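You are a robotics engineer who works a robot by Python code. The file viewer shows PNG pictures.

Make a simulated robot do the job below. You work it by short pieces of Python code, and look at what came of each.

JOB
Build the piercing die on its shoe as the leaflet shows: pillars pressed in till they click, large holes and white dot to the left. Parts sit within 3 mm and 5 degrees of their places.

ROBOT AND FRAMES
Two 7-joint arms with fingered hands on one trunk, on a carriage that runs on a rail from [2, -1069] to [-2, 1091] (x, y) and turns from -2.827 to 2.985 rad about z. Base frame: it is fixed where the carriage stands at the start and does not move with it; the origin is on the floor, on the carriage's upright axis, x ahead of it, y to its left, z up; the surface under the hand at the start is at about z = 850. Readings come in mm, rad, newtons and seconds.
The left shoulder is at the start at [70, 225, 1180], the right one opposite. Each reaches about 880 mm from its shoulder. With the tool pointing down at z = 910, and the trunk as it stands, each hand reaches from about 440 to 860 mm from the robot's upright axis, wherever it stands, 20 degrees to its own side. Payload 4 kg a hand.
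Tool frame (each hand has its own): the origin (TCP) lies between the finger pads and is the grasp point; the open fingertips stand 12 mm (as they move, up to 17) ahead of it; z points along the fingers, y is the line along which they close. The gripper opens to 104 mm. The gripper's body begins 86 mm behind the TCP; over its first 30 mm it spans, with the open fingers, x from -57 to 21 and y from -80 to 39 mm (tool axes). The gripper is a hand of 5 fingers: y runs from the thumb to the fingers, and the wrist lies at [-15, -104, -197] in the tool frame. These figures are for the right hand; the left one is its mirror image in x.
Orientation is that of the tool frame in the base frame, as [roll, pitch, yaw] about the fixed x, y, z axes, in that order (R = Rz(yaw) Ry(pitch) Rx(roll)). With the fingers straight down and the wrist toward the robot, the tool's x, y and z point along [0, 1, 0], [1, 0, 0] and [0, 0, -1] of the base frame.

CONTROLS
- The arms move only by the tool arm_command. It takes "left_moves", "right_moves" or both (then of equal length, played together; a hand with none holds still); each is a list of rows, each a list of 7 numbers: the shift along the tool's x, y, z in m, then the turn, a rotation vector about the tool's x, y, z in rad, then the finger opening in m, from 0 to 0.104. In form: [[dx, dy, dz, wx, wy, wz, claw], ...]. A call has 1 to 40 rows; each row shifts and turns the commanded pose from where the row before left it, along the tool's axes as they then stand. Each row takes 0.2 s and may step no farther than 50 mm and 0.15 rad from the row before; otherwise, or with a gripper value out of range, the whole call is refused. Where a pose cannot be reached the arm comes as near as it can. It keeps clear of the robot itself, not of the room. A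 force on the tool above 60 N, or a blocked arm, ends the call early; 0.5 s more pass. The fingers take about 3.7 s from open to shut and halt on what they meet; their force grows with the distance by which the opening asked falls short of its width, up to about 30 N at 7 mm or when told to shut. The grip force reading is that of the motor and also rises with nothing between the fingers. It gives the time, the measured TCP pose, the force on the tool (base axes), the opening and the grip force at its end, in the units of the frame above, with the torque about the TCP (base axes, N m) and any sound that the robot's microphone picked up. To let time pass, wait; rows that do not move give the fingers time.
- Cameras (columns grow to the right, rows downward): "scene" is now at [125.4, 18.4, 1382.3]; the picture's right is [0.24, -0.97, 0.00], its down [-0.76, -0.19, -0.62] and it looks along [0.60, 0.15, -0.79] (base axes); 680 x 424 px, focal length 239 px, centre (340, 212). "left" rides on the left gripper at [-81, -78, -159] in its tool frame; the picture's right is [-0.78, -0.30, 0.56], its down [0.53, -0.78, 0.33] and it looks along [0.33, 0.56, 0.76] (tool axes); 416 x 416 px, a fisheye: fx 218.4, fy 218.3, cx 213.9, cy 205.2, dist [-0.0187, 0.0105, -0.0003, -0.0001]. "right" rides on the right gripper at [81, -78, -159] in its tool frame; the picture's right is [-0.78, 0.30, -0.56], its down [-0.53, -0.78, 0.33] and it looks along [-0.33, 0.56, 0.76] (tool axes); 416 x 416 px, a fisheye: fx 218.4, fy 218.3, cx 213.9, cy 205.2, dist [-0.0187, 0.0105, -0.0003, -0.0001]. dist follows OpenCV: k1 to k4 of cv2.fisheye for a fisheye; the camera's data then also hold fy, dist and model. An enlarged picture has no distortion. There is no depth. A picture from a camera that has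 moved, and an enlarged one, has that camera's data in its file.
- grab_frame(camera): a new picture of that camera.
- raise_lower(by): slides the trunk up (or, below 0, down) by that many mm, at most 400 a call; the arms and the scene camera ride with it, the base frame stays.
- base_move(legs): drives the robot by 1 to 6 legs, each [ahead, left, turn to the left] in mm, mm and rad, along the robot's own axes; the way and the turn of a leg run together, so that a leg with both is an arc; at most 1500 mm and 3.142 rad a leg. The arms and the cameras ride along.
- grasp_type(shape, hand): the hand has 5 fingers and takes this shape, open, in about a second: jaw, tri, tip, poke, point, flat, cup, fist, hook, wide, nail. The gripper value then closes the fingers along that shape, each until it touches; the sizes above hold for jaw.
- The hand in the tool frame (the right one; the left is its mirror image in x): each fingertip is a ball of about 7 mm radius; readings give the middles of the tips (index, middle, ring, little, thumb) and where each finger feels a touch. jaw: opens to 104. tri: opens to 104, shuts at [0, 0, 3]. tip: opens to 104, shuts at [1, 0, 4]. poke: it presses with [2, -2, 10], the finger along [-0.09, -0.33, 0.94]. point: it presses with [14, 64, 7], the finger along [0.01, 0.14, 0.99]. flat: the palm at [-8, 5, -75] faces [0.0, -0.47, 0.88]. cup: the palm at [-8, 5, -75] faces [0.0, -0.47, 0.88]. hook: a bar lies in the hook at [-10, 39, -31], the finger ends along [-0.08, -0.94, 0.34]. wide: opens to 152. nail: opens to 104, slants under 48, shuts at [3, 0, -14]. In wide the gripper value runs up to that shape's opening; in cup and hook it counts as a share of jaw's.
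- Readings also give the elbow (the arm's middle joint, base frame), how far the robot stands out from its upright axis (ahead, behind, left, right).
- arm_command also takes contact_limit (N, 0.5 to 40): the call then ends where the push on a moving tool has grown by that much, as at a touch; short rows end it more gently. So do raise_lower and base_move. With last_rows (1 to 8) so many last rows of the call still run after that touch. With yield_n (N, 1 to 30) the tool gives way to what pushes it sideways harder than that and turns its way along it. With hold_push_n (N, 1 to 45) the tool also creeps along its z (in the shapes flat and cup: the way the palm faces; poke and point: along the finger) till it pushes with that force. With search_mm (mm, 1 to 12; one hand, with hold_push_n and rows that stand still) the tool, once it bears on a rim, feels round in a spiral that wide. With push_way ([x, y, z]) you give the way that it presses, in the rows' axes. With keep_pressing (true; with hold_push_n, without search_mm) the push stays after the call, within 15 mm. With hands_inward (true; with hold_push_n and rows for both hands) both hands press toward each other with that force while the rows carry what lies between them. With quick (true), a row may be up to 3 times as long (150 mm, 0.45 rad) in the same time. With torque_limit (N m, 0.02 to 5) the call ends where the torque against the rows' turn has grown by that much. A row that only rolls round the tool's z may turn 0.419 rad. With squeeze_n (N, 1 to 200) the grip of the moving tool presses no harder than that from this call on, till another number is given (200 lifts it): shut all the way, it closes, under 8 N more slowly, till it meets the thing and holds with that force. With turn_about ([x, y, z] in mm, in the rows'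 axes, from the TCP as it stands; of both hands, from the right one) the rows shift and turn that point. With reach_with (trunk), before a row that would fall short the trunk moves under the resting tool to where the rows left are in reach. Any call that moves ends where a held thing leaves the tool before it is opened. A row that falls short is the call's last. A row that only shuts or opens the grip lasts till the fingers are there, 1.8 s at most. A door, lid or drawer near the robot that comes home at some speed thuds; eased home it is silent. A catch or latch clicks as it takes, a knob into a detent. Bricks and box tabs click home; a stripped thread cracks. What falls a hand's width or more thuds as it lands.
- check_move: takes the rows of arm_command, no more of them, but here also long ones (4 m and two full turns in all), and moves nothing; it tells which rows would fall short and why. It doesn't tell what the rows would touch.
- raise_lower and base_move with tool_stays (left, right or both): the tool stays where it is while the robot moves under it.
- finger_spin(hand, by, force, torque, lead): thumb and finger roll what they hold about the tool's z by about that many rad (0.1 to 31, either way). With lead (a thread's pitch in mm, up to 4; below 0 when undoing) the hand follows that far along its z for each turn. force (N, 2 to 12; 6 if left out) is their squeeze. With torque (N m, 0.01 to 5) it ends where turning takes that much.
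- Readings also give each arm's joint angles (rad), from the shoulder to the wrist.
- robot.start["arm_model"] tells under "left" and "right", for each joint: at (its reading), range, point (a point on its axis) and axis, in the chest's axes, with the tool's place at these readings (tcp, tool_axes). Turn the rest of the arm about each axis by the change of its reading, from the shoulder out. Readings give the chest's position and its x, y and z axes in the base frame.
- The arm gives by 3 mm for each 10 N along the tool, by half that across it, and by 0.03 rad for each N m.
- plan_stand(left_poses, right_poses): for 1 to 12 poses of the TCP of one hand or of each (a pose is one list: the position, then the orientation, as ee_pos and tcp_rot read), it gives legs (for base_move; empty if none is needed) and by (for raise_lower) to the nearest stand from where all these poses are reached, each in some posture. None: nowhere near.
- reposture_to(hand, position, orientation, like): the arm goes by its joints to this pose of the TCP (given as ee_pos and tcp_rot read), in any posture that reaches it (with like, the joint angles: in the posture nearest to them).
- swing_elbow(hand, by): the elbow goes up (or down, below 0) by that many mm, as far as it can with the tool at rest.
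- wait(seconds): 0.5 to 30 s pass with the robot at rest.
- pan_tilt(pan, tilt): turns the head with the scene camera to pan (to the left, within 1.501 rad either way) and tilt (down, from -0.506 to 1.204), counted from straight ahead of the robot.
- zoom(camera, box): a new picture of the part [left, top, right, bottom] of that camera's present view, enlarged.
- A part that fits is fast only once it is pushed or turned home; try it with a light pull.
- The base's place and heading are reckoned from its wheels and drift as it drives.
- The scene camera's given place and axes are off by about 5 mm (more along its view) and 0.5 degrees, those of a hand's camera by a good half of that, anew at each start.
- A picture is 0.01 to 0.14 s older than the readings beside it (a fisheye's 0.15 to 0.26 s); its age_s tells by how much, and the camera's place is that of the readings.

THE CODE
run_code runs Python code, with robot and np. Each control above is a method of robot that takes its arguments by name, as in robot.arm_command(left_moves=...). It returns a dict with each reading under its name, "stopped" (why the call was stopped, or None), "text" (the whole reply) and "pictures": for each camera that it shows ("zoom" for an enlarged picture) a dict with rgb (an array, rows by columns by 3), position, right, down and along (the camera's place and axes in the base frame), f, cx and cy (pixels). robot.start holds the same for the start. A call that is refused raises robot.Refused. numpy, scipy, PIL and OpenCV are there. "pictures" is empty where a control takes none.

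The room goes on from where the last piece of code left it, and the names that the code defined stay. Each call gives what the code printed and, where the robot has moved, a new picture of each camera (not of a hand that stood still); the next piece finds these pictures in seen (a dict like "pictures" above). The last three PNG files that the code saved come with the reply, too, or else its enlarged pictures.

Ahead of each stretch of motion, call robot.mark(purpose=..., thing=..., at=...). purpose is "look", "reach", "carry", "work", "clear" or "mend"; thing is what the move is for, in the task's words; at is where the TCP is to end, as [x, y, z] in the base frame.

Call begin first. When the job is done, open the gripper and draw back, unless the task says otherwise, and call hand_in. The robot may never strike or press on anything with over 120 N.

Request:
begin()

```text
The code runs in /workdir/runs/start0.
time_s: 0.0
left_ee_pos: [571.2, 253.1, 1181.6]
left_tcp_rot: [-3.141, 0.001, 1.572]
left_ft_force: [0.8, -0.9, 0.3]
left_wrist_torque: [0.02, 0.04, 0.04]
left_grip_width: 103.5
left_gripper_force: 0.1
left_shape: jaw
left_fingertips: [[-5.8, 58.2, 2.7], [11.2, 59.5, 3.9], [28.0, 59.9, -0.3], [42.8, 57.2, -18.4], [-0.1, -59.0, 1.7]]
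left_joint angles: [1.325, 0.651, -0.531, 1.778, 0.929, -2.011, 0.611]
left_elbow: [339.3, 423.8, 1129.8]
right_ee_pos: [593.5, -198.3, 1121.6]
right_tcp_rot: [-3.141, 0.0, 1.571]
right_ft_force: [-0.2, -0.5, -0.6]
right_wrist_torque: [-0.04, 0.0, 0.03]
right_grip_width: 103.7
right_gripper_force: 0.1
right_shape: jaw
right_fingertips: [[6.3, 58.5, 3.7], [-10.9, 58.7, 3.4], [-28.2, 58.9, 0.6], [-42.5, 57.0, -19.4], [0.2, -59.6, 2.3]]
right_joint angles: [1.141, 0.454, -0.473, 1.805, 0.667, -2.011, 0.585]
right_elbow: [359.0, -363.5, 1067.7]
trunk travel left (down, up): [-675.0, 265.0]
robot x, y, heading: [-1.3, -3.7, -0.001]
stands out: [669.0, 228.0, 1311.0, 1289.0]
chest position: [-0.5, -0.3, 1179.9]
chest axes: [[1.0, 0.0, 0.0], [0.0, 1.0, 0.0], [0.0, 0.0, 1.0]]
head pan, tilt: [0.239, 0.902]
at 0 s; pictures: scene, right, left
```

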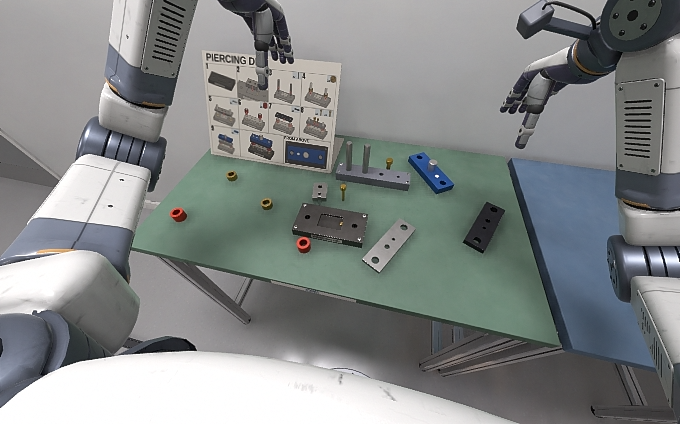

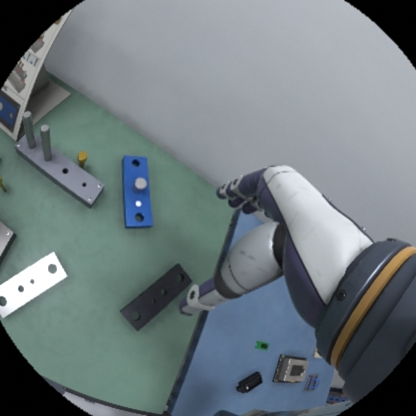

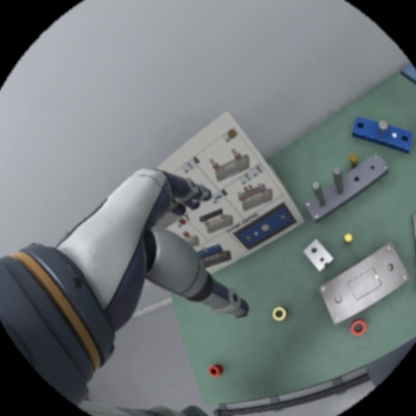

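```python
from PIL import Image
import os
print(os.getcwd())
z=robot.zoom(camera="scene", box=[195,40,350,180])
p=z['pictures']['zoom']; print(p['rgb'].shape, {k:v for k,v in p.items() if k!='rgb'})
z=robot.zoom(camera="scene", box=[280,130,440,270])
print(robot.start.keys())
print({k:v for k,v in robot.start['pictures']['scene'].items() if k!='rgb'})
print({k:v for k,v in robot.start['pictures']['left'].items() if k!='rgb'})
print(robot.start['arm_model'])
```

```text
/workdir/runs/start0
(424, 680, 3) {'position': array([ 125.4,   18.4, 1382.3]), 'right': array([ 0.2373, -0.9714,  0.    ]), 'down': array([-0.7627, -0.1863, -0.6193]), 'along': array([ 0.6016,  0.147 , -0.7852]), 'f': 724.9, 'cx': 544.4, 'cy': 520.9, 'age_s': 0.05}
dict_keys(['stopped', 'text', 'time_s', 'left_ee_pos', 'left_tcp_rot', 'left_ft_force', 'left_wrist_torque', 'left_grip_width', 'left_gripper_force', 'left_shape', 'left_fingertips', 'left_joint angles', 'left_elbow', 'right_ee_pos', 'right_tcp_rot', 'right_ft_force', 'right_wrist_torque', 'right_grip_width', 'right_gripper_force', 'right_shape', 'right_fingertips', 'right_joint angles', 'right_elbow', 'trunk travel left (down, up)', 'robot x, y, heading', 'stands out', 'chest position', 'chest axes', 'head pan, tilt', 'pictures', 'arm_model'])
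{'position': array([ 125.4,   18.4, 1382.3]), 'right': array([ 0.2373, -0.9714,  0.    ]), 'down': array([-0.7627, -0.1863, -0.6193]), 'along': array([ 0.6016,  0.147 , -0.7852]), 'f': 239.4, 'cx': 340.0, 'cy': 212.0, 'age_s': 0.05}
{'position': array([ 493.2,  171.6, 1342.3]), 'right': array([-0.2959, -0.776 , -0.5569]), 'down': array([-0.7771,  0.5347, -0.332 ]), 'along': array([ 0.5555,  0.3346, -0.7613]), 'f': 218.4, 'cx': 213.9, 'cy': 205.2, 'fy': 218.3, 'dist': array([-0.0187,  0.0105, -0.0003, -0.0001]), 'model': 'fisheye', 'age_s': 0.165}
{'left': {'at': [1.3254, 0.65171, -0.53075, 1.77901, 0.92904, -2.0101, 0.61156], 'range': [[-1.15192, 2.96706], [-0.40143, 2.56563], [-2.56563, 2.56563], [0.03491, 2.51327], [-2.86234, 2.86234], [-2.00713, 2.00713], [-3.00197, 3.00197]], 'point': [[70.0, 155.0, 0.0], [70.0, 225.0, 0.0], [148.6, 286.9, -19.7], [342.3, 423.2, -50.4], [394.0, 380.2, 29.4], [467.4, 267.2, 200.3], [500.4, 267.2, 156.3]], 'axis': [[0.0, -1.0, 0.0], [0.2429, 0.0, 0.97], [-0.7712, -0.6065, 0.1931], [0.3844, -0.6857, -0.6181], [-0.3369, 0.5192, -0.7855], [-0.4583, -0.8192, -0.3449], [-0.6011, -0.0001, 0.7992]], 'slides': [False, False, False, False, False, False, False], 'tcp': [571.6, 252.2, 3.0], 'tool_axes': [[-0.0007, 1.0, -0.0004], [1.0, 0.0007, -0.0009], [-0.0009, -0.0004, -1.0]]}, 'right': {'at': [1.14162, 0.45361, -0.47264, 1.80502, 0.66672, -2.00992, 0.58486], 'range': [[-1.15192, 2.96706], [-0.40143, 2.56563], [-2.56563, 2.56563], [0.03491, 2.51327], [-2.86234, 2.86234], [-2.00713, 2.00713], [-3.00197, 3.00197]], 'point': [[70.0, -155.0, 0.0], [70.0, -225.0, 0.0], [153.3, -269.7, -38.1], [358.9, -365.8, -112.6], [412.9, -321.3, -35.3], [488.4, -212.5, 137.4], [521.5, -212.5, 93.5]], 'axis': [[0.0, -1.0, 0.0], [-0.4161, 0.0, -0.9093], [0.8174, -0.4382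, -0.374], [-0.1654, -0.8004, 0.5762], [0.3471, 0.4997, 0.7936], [0.4409, -0.8338, 0.3322], [0.6017, 0.0, -0.7988]], 'slides': [False, False, False, False, False, False, False], 'tcp': [592.8, -197.5, -59.8], 'tool_axes': [[0.0001, 1.0, 0.0], [1.0, -0.0001, -0.0002], [-0.0002, 0.0, -1.0]]}}
at 0 s; pictures: 002_zoom.png, 003_zoom.png
```

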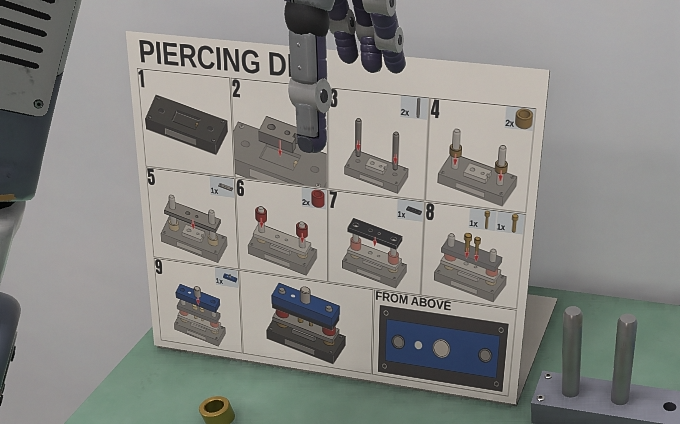

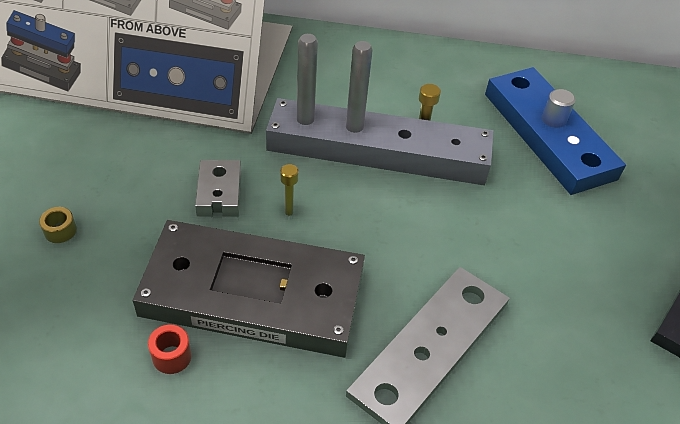

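```python
z=robot.zoom(camera="scene", box=[200,58,275,105])
z=robot.zoom(camera="scene", box=[265,65,340,112])
z=robot.zoom(camera="scene", box=[205,90,280,137])
```

```text
at 0 s; pictures: 004_zoom.png, 005_zoom.png, 006_zoom.png
```

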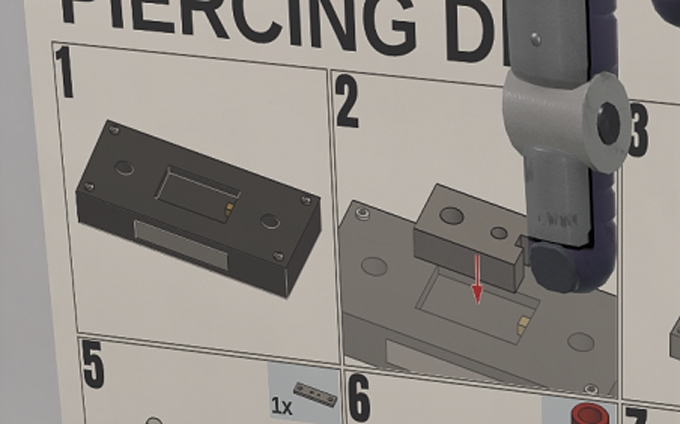

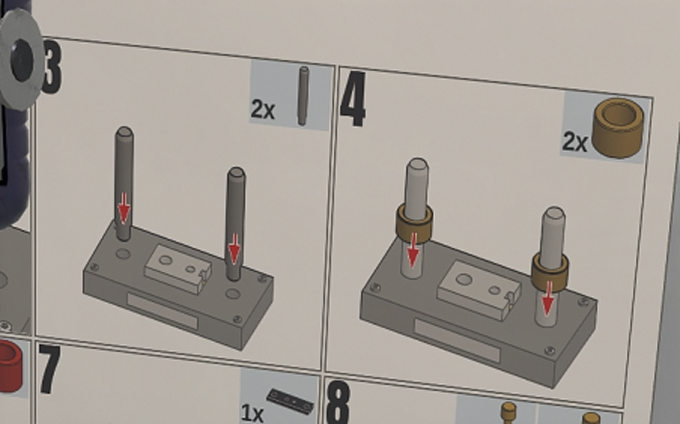

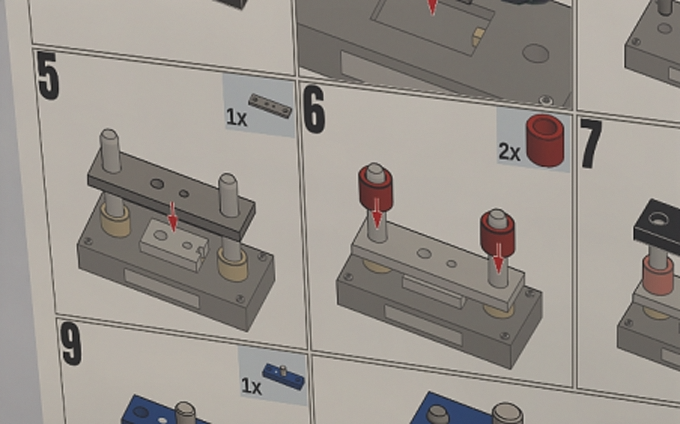

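```python
z=robot.zoom(camera="scene", box=[265,98,340,145])
z=robot.zoom(camera="scene", box=[208,120,283,167])
z=robot.zoom(camera="scene", box=[272,130,347,177])
```

```text
at 0 s; pictures: 007_zoom.png, 008_zoom.png, 009_zoom.png
```

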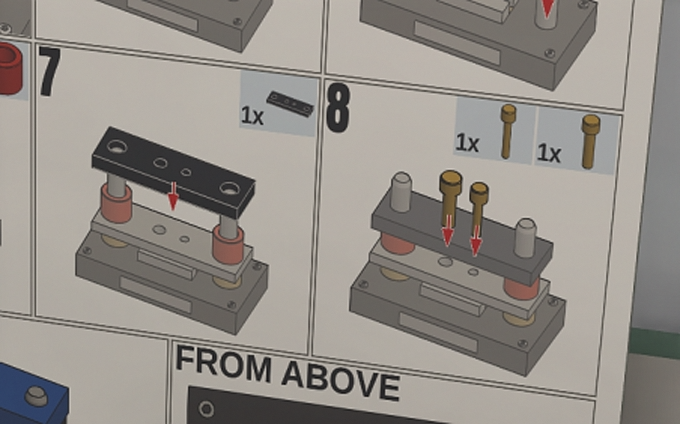

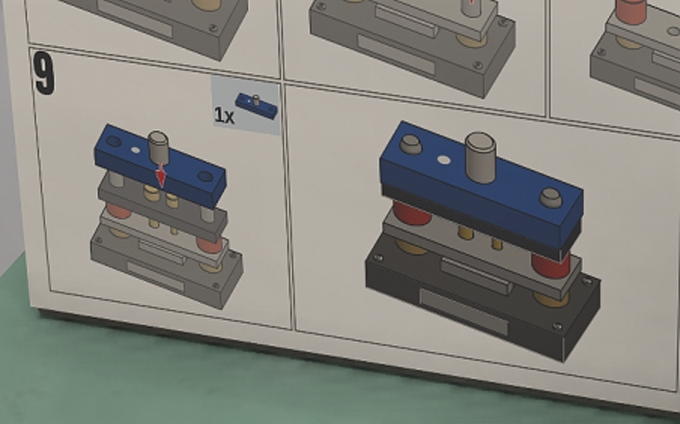

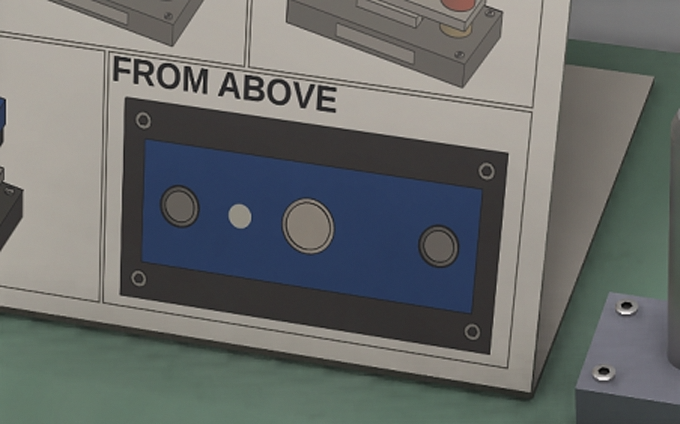

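```python
Z={}
def zoom(name,cam,box):
    r=robot.zoom(camera=cam, box=box); Z[name]=r['pictures']['zoom']; return Z[name]
zoom('shoe','scene',[285,197,375,253])
zoom('die','scene',[300,172,360,210])
zoom('rack','scene',[328,138,418,194])
```

```text
at 0 s; pictures: 010_zoom.png, 011_zoom.png, 012_zoom.png
```

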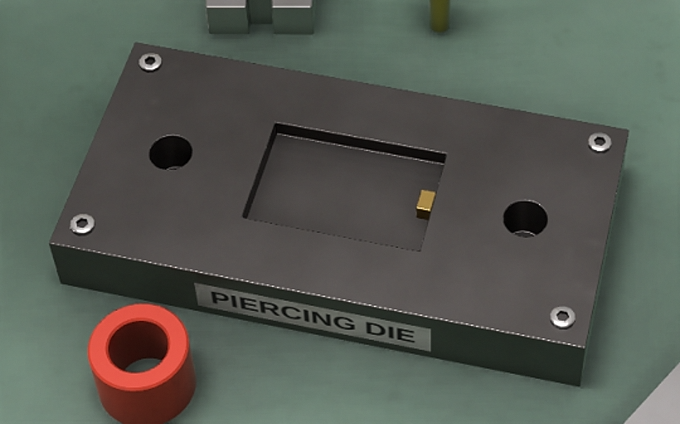

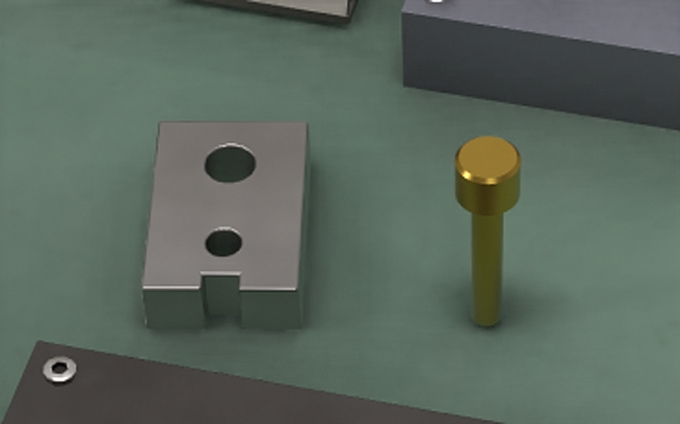

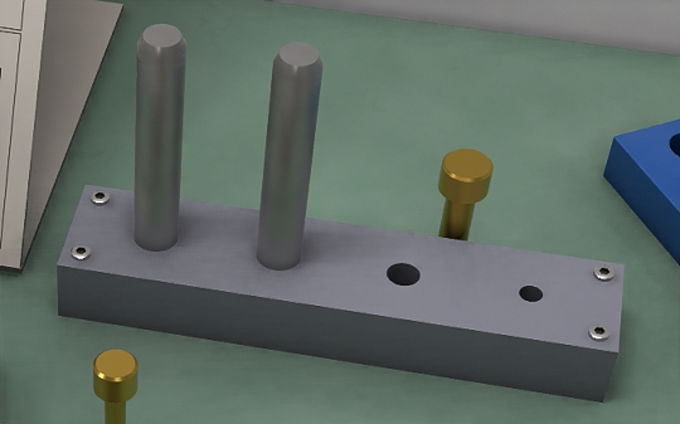

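```python
zoom('blue','scene',[390,147,470,197])
zoom('strip','scene',[340,215,436,275])
zoom('black','scene',[440,198,530,254])
```

```text
at 0 s; pictures: 013_zoom.png, 014_zoom.png, 015_zoom.png
```

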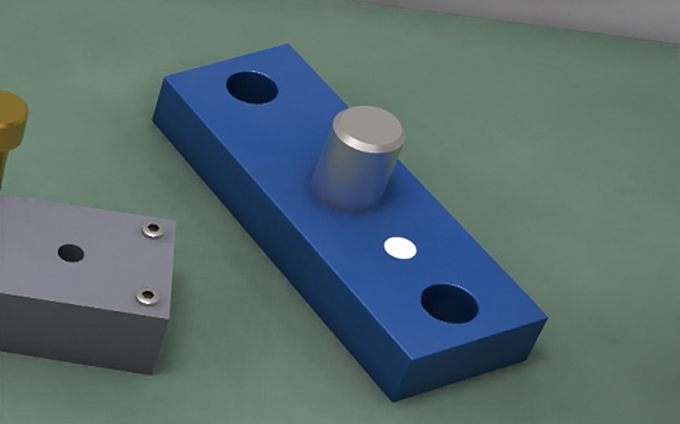

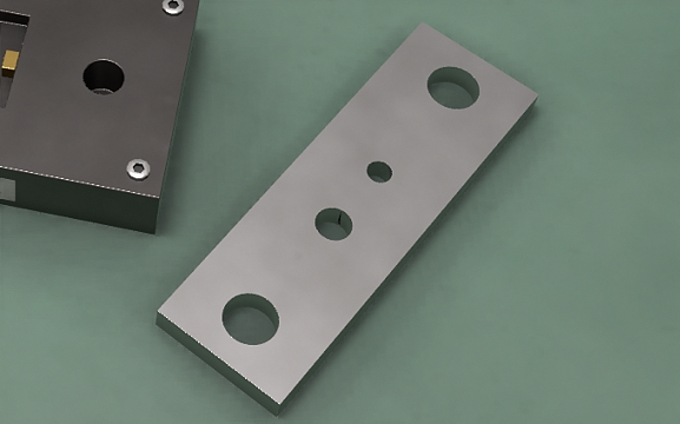

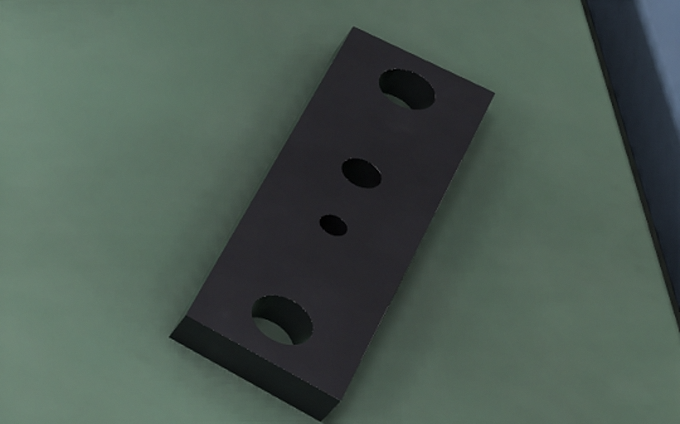

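```python
zoom('rings','scene',[160,160,290,240])
zoom('Lshoe','left',[295,225,416,346])
zoom('Lrack','left',[295,110,416,231])
for k in ['rings','Lshoe','Lrack']: print({a:v for a,v in Z[k].items() if a!='rgb'}, Z[k]['rgb'].shape)
```

```text
{'position': array([ 125.4,   18.4, 1382.3]), 'right': array([ 0.2373, -0.9714,  0.    ]), 'down': array([-0.7627, -0.1863, -0.6193]), 'along': array([ 0.6016,  0.147 , -0.7852]), 'f': 1252.0, 'cx': 941.5, 'cy': 274.8, 'age_s': 0.05} (424, 680, 3)
{'position': array([ 493.2,  171.6, 1342.3]), 'right': array([-0.2959, -0.776 , -0.5569]), 'down': array([-0.7771,  0.5347, -0.332 ]), 'along': array([ 0.5555,  0.3346, -0.7613]), 'f': 203.0, 'cx': -19.7, 'cy': -19.7, 'age_s': 0.165} (416, 416, 3)
{'position': array([ 493.2,  171.6, 1342.3]), 'right': array([-0.2959, -0.776 , -0.5569]), 'down': array([-0.7771,  0.5347, -0.332 ]), 'along': array([ 0.5555,  0.3346, -0.7613]), 'f': 371.7, 'cx': -146.2, 'cy': 307.9, 'age_s': 0.165} (416, 416, 3)
at 0 s; pictures: 016_zoom.png, 017_zoom.png, 018_zoom.png
```

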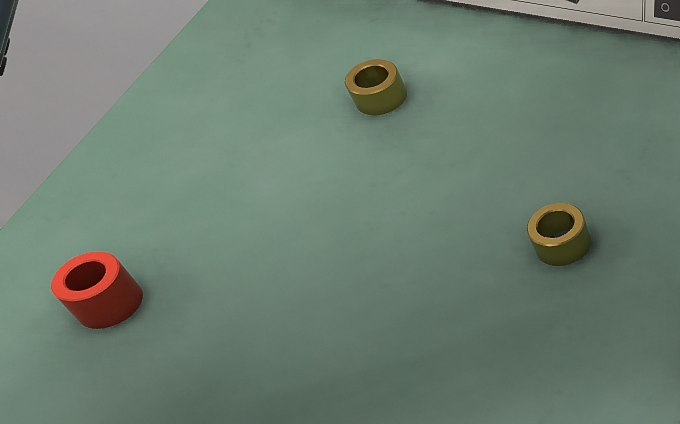

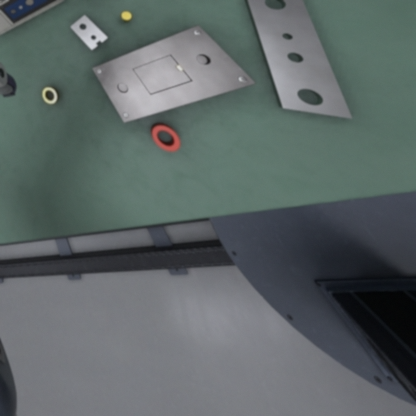

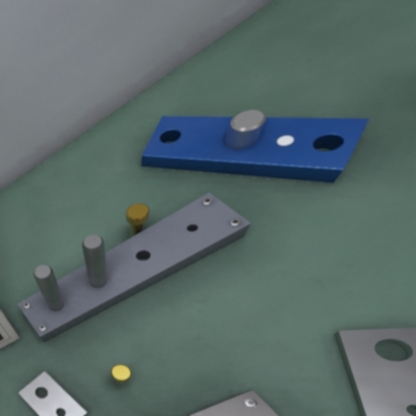

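```python
zoom('Rrack','right',[0,100,120,220])
zoom('Rblue','right',[90,145,185,240])
zoom('Rblack','right',[110,250,205,345])
for k in ['Rrack','Rblue','Rblack']: print({a:v for a,v in Z[k].items() if a!='rgb'}, Z[k]['rgb'].shape)
```

```text
{'position': array([ 514.2, -115.1, 1280.1]), 'right': array([ 0.2956, -0.7756,  0.5576]), 'down': array([-0.7766, -0.5351, -0.3324]), 'along': array([ 0.5563, -0.3348, -0.7606]), 'f': 319.1, 'cx': 562.9, 'cy': 329.5, 'age_s': 0.178} (416, 416, 3)
{'position': array([ 514.2, -115.1, 1280.1]), 'right': array([ 0.2956, -0.7756,  0.5576]), 'down': array([-0.7766, -0.5351, -0.3324]), 'along': array([ 0.5563, -0.3348, -0.7606]), 'f': 786.5, 'cx': 520.5, 'cy': 262.8, 'age_s': 0.178} (416, 416, 3)
{'position': array([ 514.2, -115.1, 1280.1]), 'right': array([ 0.2956, -0.7756,  0.5576]), 'down': array([-0.7766, -0.5351, -0.3324]), 'along': array([ 0.5563, -0.3348, -0.7606]), 'f': 666.0, 'cx': 427.8, 'cy': -139.0, 'age_s': 0.178} (416, 416, 3)
at 0 s; pictures: 019_zoom.png, 020_zoom.png, 021_zoom.png
```

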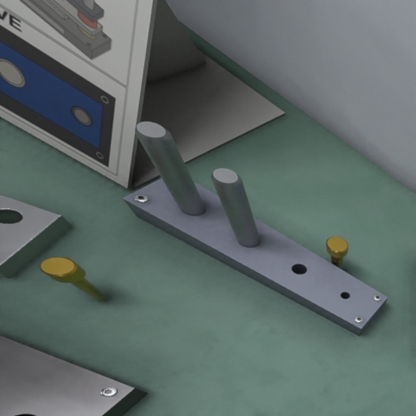

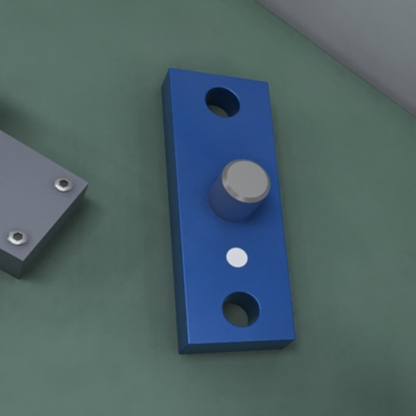

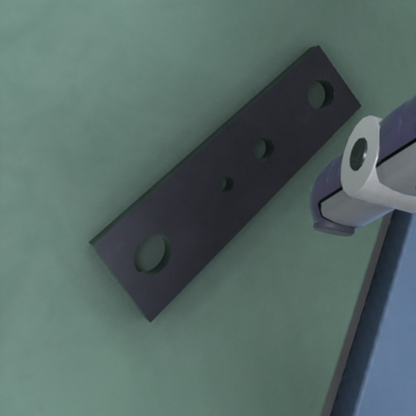

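```python
import cv2
from scipy.spatial.transform import Rotation as Rot
from scipy.optimize import least_squares
np.set_printoptions(precision=2, suppress=True, linewidth=160)
def axes(p):
    M=np.array([p['right'],p['down'],p['along']],float).T
    U,S,Vt=np.linalg.svd(M); return U@Vt
def ray(p,u,v):
    if p.get('model')=='fisheye':
        K=np.array([[p['f'],0,p['cx']],[0,p['fy'],p['cy']],[0,0,1]])
        xy=cv2.fisheye.undistortPoints(np.array([[[u,v]]],float),K,np.array(p['dist'],float))[0,0]
        d=np.array([xy[0],xy[1],1])
    else:
        d=np.array([(u-p['cx'])/p['f'],(v-p['cy'])/p['f'],1])
    d=axes(p)@d
    return np.array(p['position'],float), d/np.linalg.norm(d)
def hit(p,u,v,z):
    o,d=ray(p,u,v); return o+d*(z-o[2])/d[2]
def proj(p,X):
    c=axes(p).T@(np.array(X,float)-p['position'])
    if p.get('model')=='fisheye':
        r=np.hypot(c[0],c[1]); th=np.arctan2(r,c[2]); k=p['dist']
        td=th*(1+k[0]*th**2+k[1]*th**4+k[2]*th**6+k[3]*th**8)
        return np.array([p['cx']+p['f']*td*c[0]/r,p['cy']+p['fy']*td*c[1]/r])
    return np.array([p['cx']+p['f']*c[0]/c[2],p['cy']+p['f']*c[1]/c[2]])
def tri(*obs):
    A=np.zeros((3,3));b=np.zeros(3);R=[]
    for p,u,v in obs:
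        o,d=ray(p,u,v);M=np.eye(3)-np.outer(d,d);A+=M;b+=M@o;R.append((o,M))
    X=np.linalg.solve(A,b)
    return X,np.array([np.linalg.norm(M@(X-o)) for o,M in R])
print('pillar1 top',tri((Z['rack'],162,35),(Z['Rrack'],151,130),(Z['Lrack'],43,271)))
print('pillar2 top',tri((Z['rack'],299,53),(Z['Rrack'],225,176),(Z['Lrack'],93,241)))
print('punchL top',tri((Z['rack'],467,164),(Z['Rrack'],337,244),(Z['Lrack'],138,211)))
print('punchS top',tri((Z['die'],488,157),(Z['Rrack'],58,266),(Z['Lrack'],121,372)))
print('dot',tri((Z['blue'],400,247),(Z['Rblue'],237,257),(Z['Lrack'],285,141)))
print('shank',tri((Z['blue'],369,126),(Z['Rblue'],246,179),(Z['Lrack'],248,120)))
print('rack screw BR',tri((Z['rack'],604,272),(Z['Rblue'],63,184),(Z['Lrack'],208,201)))
print('rack screw FR',tri((Z['rack'],599,332),(Z['Rblue'],17,237),(Z['Lrack'],235,222)))
print('blue corner bottom',tri((Z['blue'],394,401),(Z['Rblue'],180,353),(Z['Lrack'],334,181)))
print('blue corner top',tri((Z['blue'],412,360),(Z['Rblue'],188,344),(Z['Lrack'],342,169)))
print('black holes',tri((Z['black'],362,173),(Z['Rblack'],263,149)),tri((Z['black'],333,225),(Z['Rblack'],226,184)))
for n,(u,v) in dict(FL=(62,283),FR=(580,386)).items(): print(n,hit(Z['shoe'],u,v,850))
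for n,(u,v) in dict(FL=(50,243),FR=(585,347),BR=(629,130),BL=(135,42),hL=(171,152),hR=(525,218)).items(): print(n,hit(Z['shoe'],u,v,875))
```

```text
pillar1 top (array([671.3 , 126.7 , 978.45]), array([5.47, 3.6 , 5.79]))
pillar2 top (array([671.02,  76.92, 979.08]), array([6.01, 3.42, 6.36]))
punchL top (array([704.96,  10.52, 914.67]), array([6.14, 2.88, 7.09]))
punchS top (array([570.52, 120.92, 912.06]), array([4.29, 2.49, 5.63]))
dot (array([ 704.97, -134.53,  879.6 ]), array([7.94, 2.07, 8.9 ]))
shank (array([ 731.4 , -115.71,  908.68]), array([7.77, 2.36, 8.62]))
rack screw BR (array([687.65, -49.06, 886.18]), array([6.71, 2.34, 7.82]))
rack screw FR (array([654.74, -49.1 , 885.07]), array([6.78, 2.  , 7.74]))
blue corner bottom (array([ 652.55, -138.66,  857.55]), array([7.44, 1.11, 7.88]))
blue corner top (array([ 652.37, -138.21,  877.45]), array([7.9 , 1.53, 8.27]))
black holes (array([ 569.31, -261.19,  884.15]), array([3.82, 3.82])) (array([ 546.14, -250.12,  881.99]), array([3.82, 3.82]))
FL [430.88 220.12 850.  ]
FR [433.47  36.96 850.  ]
FL [430.69 220.28 875.  ]
FR [433.57  37.14 875.  ]
BR [524.96  38.08 875.  ]
BL [522.31 221.91 875.  ]
hL [477.09 192.81 875.  ]
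hR [478.92  66.28 875.  ]
at 0 s; pictures: none, as the robot has not moved
```

```python
import time
def cam(c): return robot.grab_frame(camera=c)['pictures'][c]
def zat(c,X,half_mm,base=None):
    p=base or cam(c)
    u,v=proj(p,X); d=np.linalg.norm(np.array(X)-p['position'])
    H,W=p['rgb'].shape[:2]
    pts=np.array([proj(p,np.array(X,float)+half_mm*np.array(s)) for s in [(1,1,0),(1,-1,0),(-1,1,0),(-1,-1,0),(0,0,1),(0,0,-1)]])
    hw=np.abs(pts[:,0]-u).max(); hh=np.abs(pts[:,1]-v).max()
    hh=max(hh,hw*H/W); hw=hh*W/H
    l=min(max(u-hw,0),W-2*hw); t=min(max(v-hh,0),H-2*hh)
    box=[max(0,int(l)),max(0,int(t)),min(W,int(l+2*hw+1)),min(H,int(t+2*hh+1))]
    return robot.zoom(camera=c,box=box)['pictures']['zoom']
def projN(p,X):
    c=(X-p['position'])@axes(p)
    if p.get('model')=='fisheye':
        r=np.hypot(c[...,0],c[...,1]); th=np.arctan2(r,c[...,2]); k=p['dist']
        td=th*(1+k[0]*th**2+k[1]*th**4+k[2]*th**6+k[3]*th**8)
        return np.stack([p['cx']+p['f']*td*c[...,0]/r,p['cy']+p['fy']*td*c[...,1]/r],-1)
    return np.stack([p['cx']+p['f']*c[...,0]/c[...,2],p['cy']+p['f']*c[...,1]/c[...,2]],-1)
def sample(p,X):
    uv=(projN(p,X)-0.5).astype(np.float32)
    return cv2.remap(p['rgb'],uv[...,0],uv[...,1],cv2.INTER_CUBIC)
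def ortho(p,C,half,n=200,grid=None):
    # up = +x, left = +y
    s=(np.arange(n)+0.5-n/2)*2*half/n
    X=np.zeros((n,n,3)); X[...,0]=C[0]-s[:,None]; X[...,1]=C[1]-s[None,:]; X[...,2]=C[2]
    return np.ascontiguousarray(sample(p,X))
def sheet(ims,cols,name):
    h,w=ims[0].shape[:2]; rows=(len(ims)+cols-1)//cols
    S=np.zeros((rows*h,cols*w,3),np.uint8)
    for i,m in enumerate(ims): S[i//cols*h:i//cols*h+h,i%cols*w:i%cols*w+w]=m
    Image.fromarray(S).save(name)
t=time.time()
B0={c:cam(c) for c in ['scene','left','right']}
print(time.time()-t)
F0=dict(sFL=hit(Z['shoe'],82,223,877),sFR=hit(Z['shoe'],563,316,877),sBR=hit(Z['shoe'],599,141,877),sBL=hit(Z['shoe'],150,61,877),
 hL=hit(Z['shoe'],171,152,875),hR=hit(Z['shoe'],525,218,875),red1=hit(Z['shoe'],139,346,875),
 red2=hit(Z['rings'],85,275,875),br1=hit(Z['rings'],556,224,868),br2=hit(Z['rings'],371,76,868),
 p1=hit(Z['rack'],162,35,975),p2=hit(Z['rack'],299,53,975),pL=hit(Z['rack'],467,164,910),pS=hit(Z['die'],488,157,910),
 dot=hit(Z['blue'],400,247,872),shank=hit(Z['blue'],369,126,902),rBR=hit(Z['rack'],604,272,880),rFR=hit(Z['rack'],599,332,880),rFL=hit(Z['rack'],80,252,880),
 dieL=hit(Z['die'],230,163,868),dieS=hit(Z['die'],223,242,868),
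 stA=hit(Z['strip'],250,319,860),stB=hit(Z['strip'],453,87,860),bkA=hit(Z['black'],406,89,866),bkB=hit(Z['black'],282,320,866),
 blA=hit(Z['blue'],449,303,872),blB=hit(Z['blue'],252,87,872))
for k,v in F0.items(): print(k,v,[proj(B0[c],v).round() for c in ['left','right']])
```

```text
2.5611469745635986
sFL [439.78 211.87 877.  ] [array([338., 316.]), array([-62., 214.])]
sFR [442.19  46.18 877.  ] [array([407., 271.]), array([ -9., 267.])]
sBR [516.04  47.44 877.  ] [array([390., 241.]), array([ 10., 232.])]
sBL [513.41 212.79 877.  ] [array([324., 285.]), array([-42., 183.])]
hL [477.09 192.81 875.  ] [array([339., 296.]), array([-47., 205.])]
hR [478.92  66.28 875.  ] [array([391., 262.]), array([ -7., 243.])]
red1 [399.6  177.77 875.  ] [array([361., 325.]), array([-62., 243.])]
red2 [409.1  542.67 875.  ] [array([213., 372.]), array([-118.,  147.])]
br1 [503.99 325.38 868.  ] [array([279., 312.]), array([-66., 161.])]
br2 [585.61 482.08 868.  ] [array([212., 304.]), array([-65., 106.])]
p1 [685.2  127.86 975.  ] [array([312., 178.]), array([ 31., 109.])]
p2 [686.47  76.52 975.  ] [array([333., 162.]), array([ 50., 122.])]
pL [719.94   7.93 910.  ] [array([351., 150.]), array([ 87., 151.])]
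pS [577.57 119.64 910.  ] [array([348., 231.]), array([ -1., 175.])]
dot [ 724.01 -143.08  872.  ] [array([392., 127.]), array([145., 199.])]
shank [ 751.22 -123.13  902.  ] [array([380., 117.]), array([147., 178.])]
rBR [703.48 -54.11 880.  ] [array([374., 149.]), array([105., 181.])]
rFR [668.24 -54.48 880.  ] [array([384., 159.]), array([ 95., 195.])]
rFL [664.73 154.66 880.  ] [array([314., 210.]), array([ 20., 141.])]
dieL [599.21 195.22 868.  ] [array([314., 246.]), array([-10., 157.])]
dieS [571.28 188.76 868.  ] [array([322., 256.]), array([-17., 169.])]
stA [402.79  -0.9  860.  ] [array([430., 275.]), array([  5., 302.])]
stB [515.65 -60.54 860.  ] [array([424., 214.]), array([ 57., 267.])]
bkA [ 629.78 -296.46  866.  ] [array([449., 126.]), array([187., 274.])]
bkB [ 514.91 -241.69  866.  ] [array([469., 170.]), array([143., 314.])]
blA [ 698.58 -159.76  872.  ] [array([403., 131.]), array([146., 213.])]
blB [803.38 -87.51 872.  ] [array([358., 119.]), array([141., 159.])]
at 0 s; pictures: none, as the robot has not moved
```

```python
t=time.time()
# first guesses for each camera from the pictures read so far
G={'scene':{k:v.copy() for k,v in F0.items()},'left':{},'right':{}}
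L=B0['left'];Rr=B0['right']
for k,(u,v) in dict(sFL=(337,318),sFR=(406,277),sBR=(390,247),sBL=(323,289),hL=(338,299),hR=(391,268),red1=(359,327),red2=(215,371),br1=(279,313),dieL=(315,250),dieS=(322,260)).items(): G['left'][k]=hit(L,u,v,F0[k][2])
for k,(u,v) in dict(p1=(43,271),p2=(93,241),pL=(138,211),pS=(121,372),dot=(285,141),shank=(248,120),rBR=(208,201),rFR=(235,222),rFL=(43,328),stB=(394,349),blA=(328,142),blB=(170,136)).items(): G['left'][k]=hit(Z['Lrack'],u,v,F0[k][2])
for k,(u,v) in dict(p1=(151,130),p2=(225,176),pL=(337,244),pS=(58,266),rFL=(141,198),sBR=(108,391)).items(): G['right'][k]=hit(Z['Rrack'],u,v,F0[k][2])
for k,(u,v) in dict(dot=(237,257),shank=(246,179),rBR=(63,184),rFR=(17,237),blA=(241,309),blB=(222,102)).items(): G['right'][k]=hit(Z['Rblue'],u,v,F0[k][2])
for k,(u,v) in dict(bkA=(320,95),bkB=(153,253)).items(): G['right'][k]=hit(Z['Rblack'],u,v,F0[k][2])
G['right']['stB']=hit(Rr,52,269,860)
ZZ={}
for c in G:
    ims=[]
    for k,X in G[c].items():
        ZZ[c,k]=zat(c,X,20,B0[c])
        m=ortho(ZZ[c,k],X,18,180); cv2.putText(m,k,(2,12),0,0.45,(255,255,0),1); ims.append(m)
    sheet(ims,7,f'sheet_{c}.png')
print(time.time()-t)
```

```text
39.5911431312561
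at 0 s; pictures: sheet_scene.png, sheet_left.png, sheet_right.png
```

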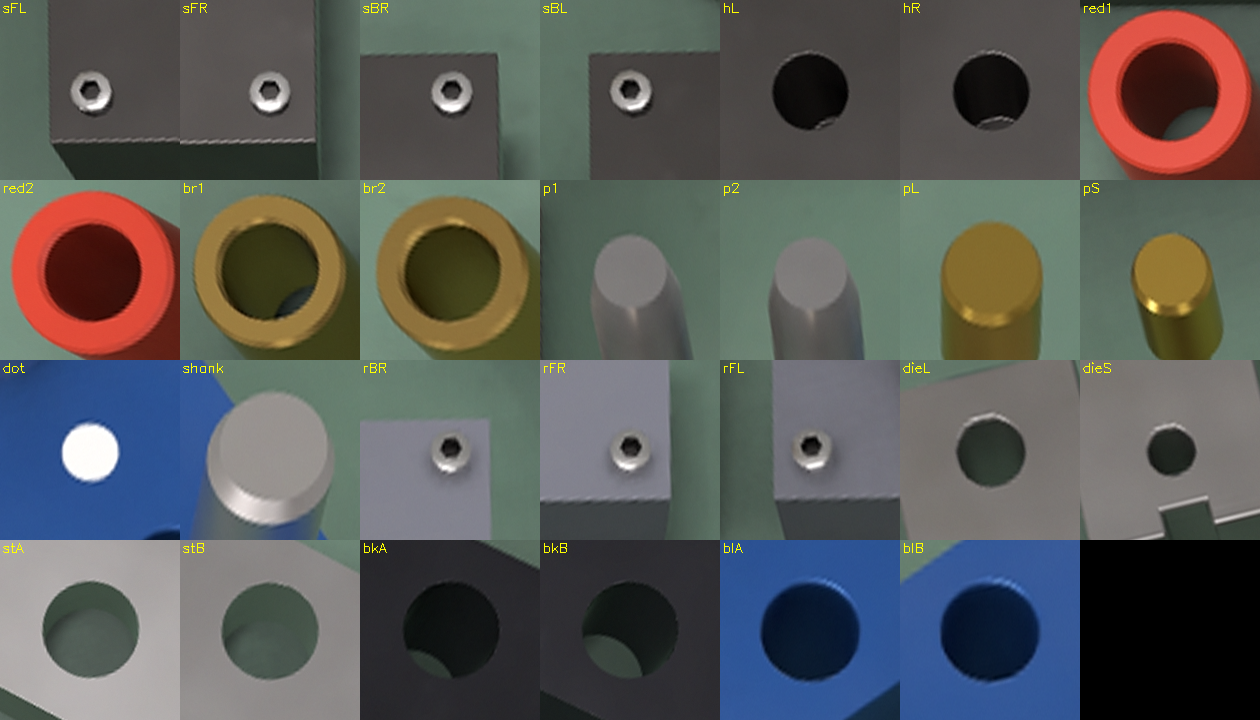

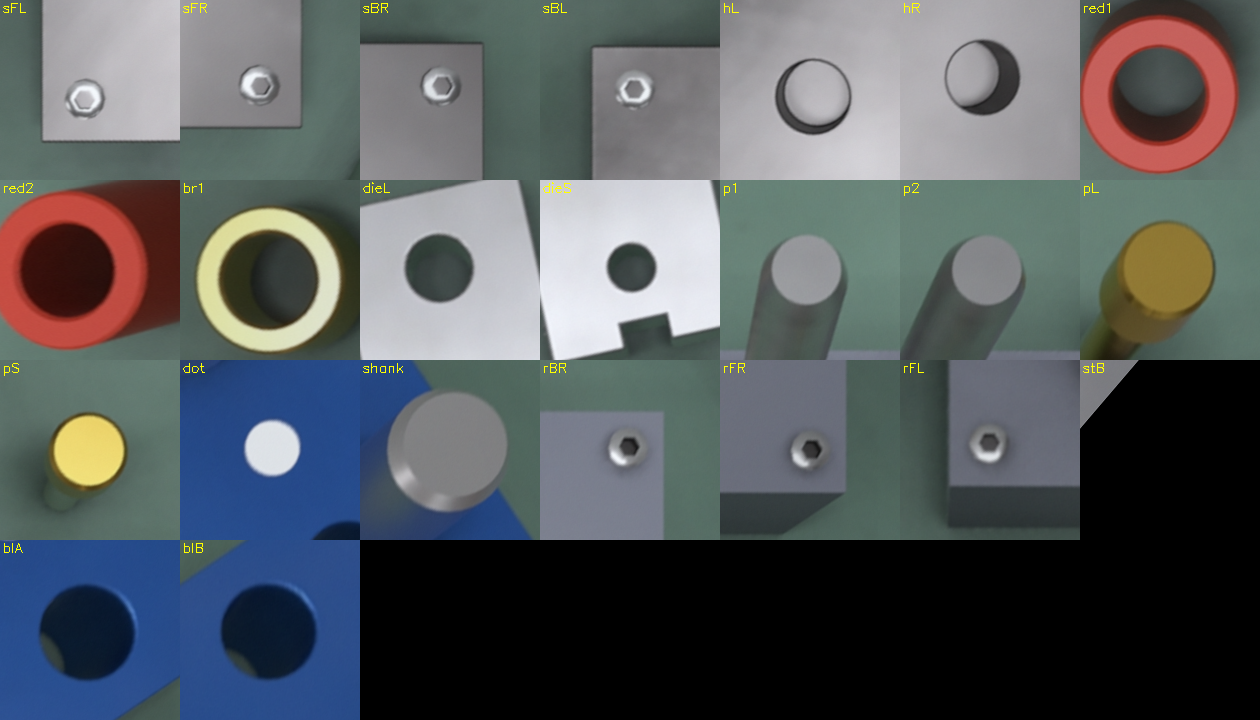

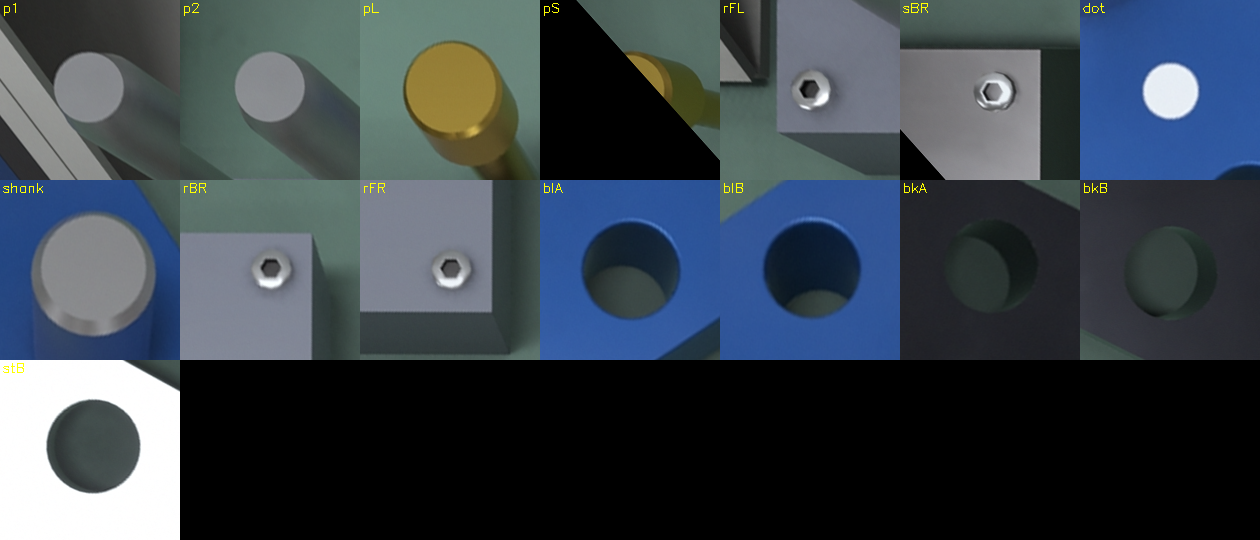

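```python
from scipy import ndimage as ndi
def fitc(p,C,r,sr=1.5,dr=0.6,arc=None,ret=False):
    half=r+sr+dr+3; n=int(2*half/0.15); res=2*half/n
    im=ortho(p,C,half,n).astype(np.float32)
    im=np.sqrt(im+5)
    gx=np.stack([ndi.gaussian_filter(im[...,i],1.5,order=(0,1)) for i in range(3)],-1)
    gy=np.stack([ndi.gaussian_filter(im[...,i],1.5,order=(1,0)) for i in range(3)],-1)
    a=np.linspace(0,2*np.pi,90,endpoint=False) if arc is None else np.radians(np.linspace(arc[0],arc[1],90))
    # a = heading in base frame
    du=-np.sin(a); dv=-np.cos(a)
    def score(Q):
        Q=np.atleast_2d(Q)
        u=((n/2-0.5)+(-Q[:,1:2]+Q[:,2:3]*du)/res).astype(np.float32); v=((n/2-0.5)+(-Q[:,0:1]+Q[:,2:3]*dv)/res).astype(np.float32)
        g=cv2.remap(gx,u,v,cv2.INTER_LINEAR)*du[None,:,None]+cv2.remap(gy,u,v,cv2.INTER_LINEAR)*dv[None,:,None]
        return np.sqrt(np.linalg.norm(g,axis=-1)).mean(1)
    best=np.array([0,0,r]);rng=np.array([sr,sr,dr])
    for it,(m,k) in enumerate([(max(9,int(sr/0.15)*2+1),7),(11,9),(9,7)]):
        m=min(m,61)
        Q=np.stack(np.meshgrid(np.linspace(-1,1,m)*rng[0],np.linspace(-1,1,m)*rng[1],np.linspace(-1,1,k)*rng[2]),-1).reshape(-1,3)+best
        s=score(Q); best=Q[s.argmax()]; rng=np.array([0.3,0.3,0.25]) if it==0 else rng/4
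    X=np.array([C[0]+best[0],C[1]+best[1],C[2]])
    return X,best[2]
def showc(p,X,r,half=18,n=180,label=''):
    m=ortho(p,X,half,n)
    for a in np.linspace(0,2*np.pi,24,endpoint=False):
        cv2.circle(m,(int(round(n/2-0.5+r*np.cos(a)*n/2/half)),int(round(n/2-0.5+r*np.sin(a)*n/2/half))),0,(0,255,0),1)
    cv2.putText(m,label,(2,12),0,0.45,(255,255,0),1); return m
RAD=dict(hL=7.5,hR=7.5,red1=9.8,red2=9.7,br1=9.8,br2=9.8,p1=7,p2=7,pL=9,pS=7,dot=5.6,shank=10.5,dieL=6.9,dieS=4.9,stA=9.5,stB=9.5,bkA=9.5,bkB=9.5,blA=9.6,blB=9.6)
G['left']['stB']=hit(Z['Lrack'],394,349,860); ZZ['left','stB']=Z['Lrack']; ZZ['right','pS']=Z['Rrack']
OBS=[]
for c in G:
    ims=[]
    for k,X in G[c].items():
        r=RAD.get(k,2.1)
        Xf,rf=fitc(ZZ[c,k],X,r,sr=5 if k=='red2' else 3,dr=0.4 if k in RAD else 0.2)
        OBS.append(dict(cam=c,view=c+'0',name=k,p={a:b for a,b in ZZ[c,k].items() if a!='rgb'},uv=proj(ZZ[c,k],Xf),r=rf,z=Xf[2]))
        ims.append(showc(ZZ[c,k],Xf,rf,label=f'{k} {2*rf:.1f}'))
    sheet(ims,7,f'sheet_{c}.png')
```

```text
at 0 s; pictures: sheet_scene.png, sheet_left.png, sheet_right.png
```

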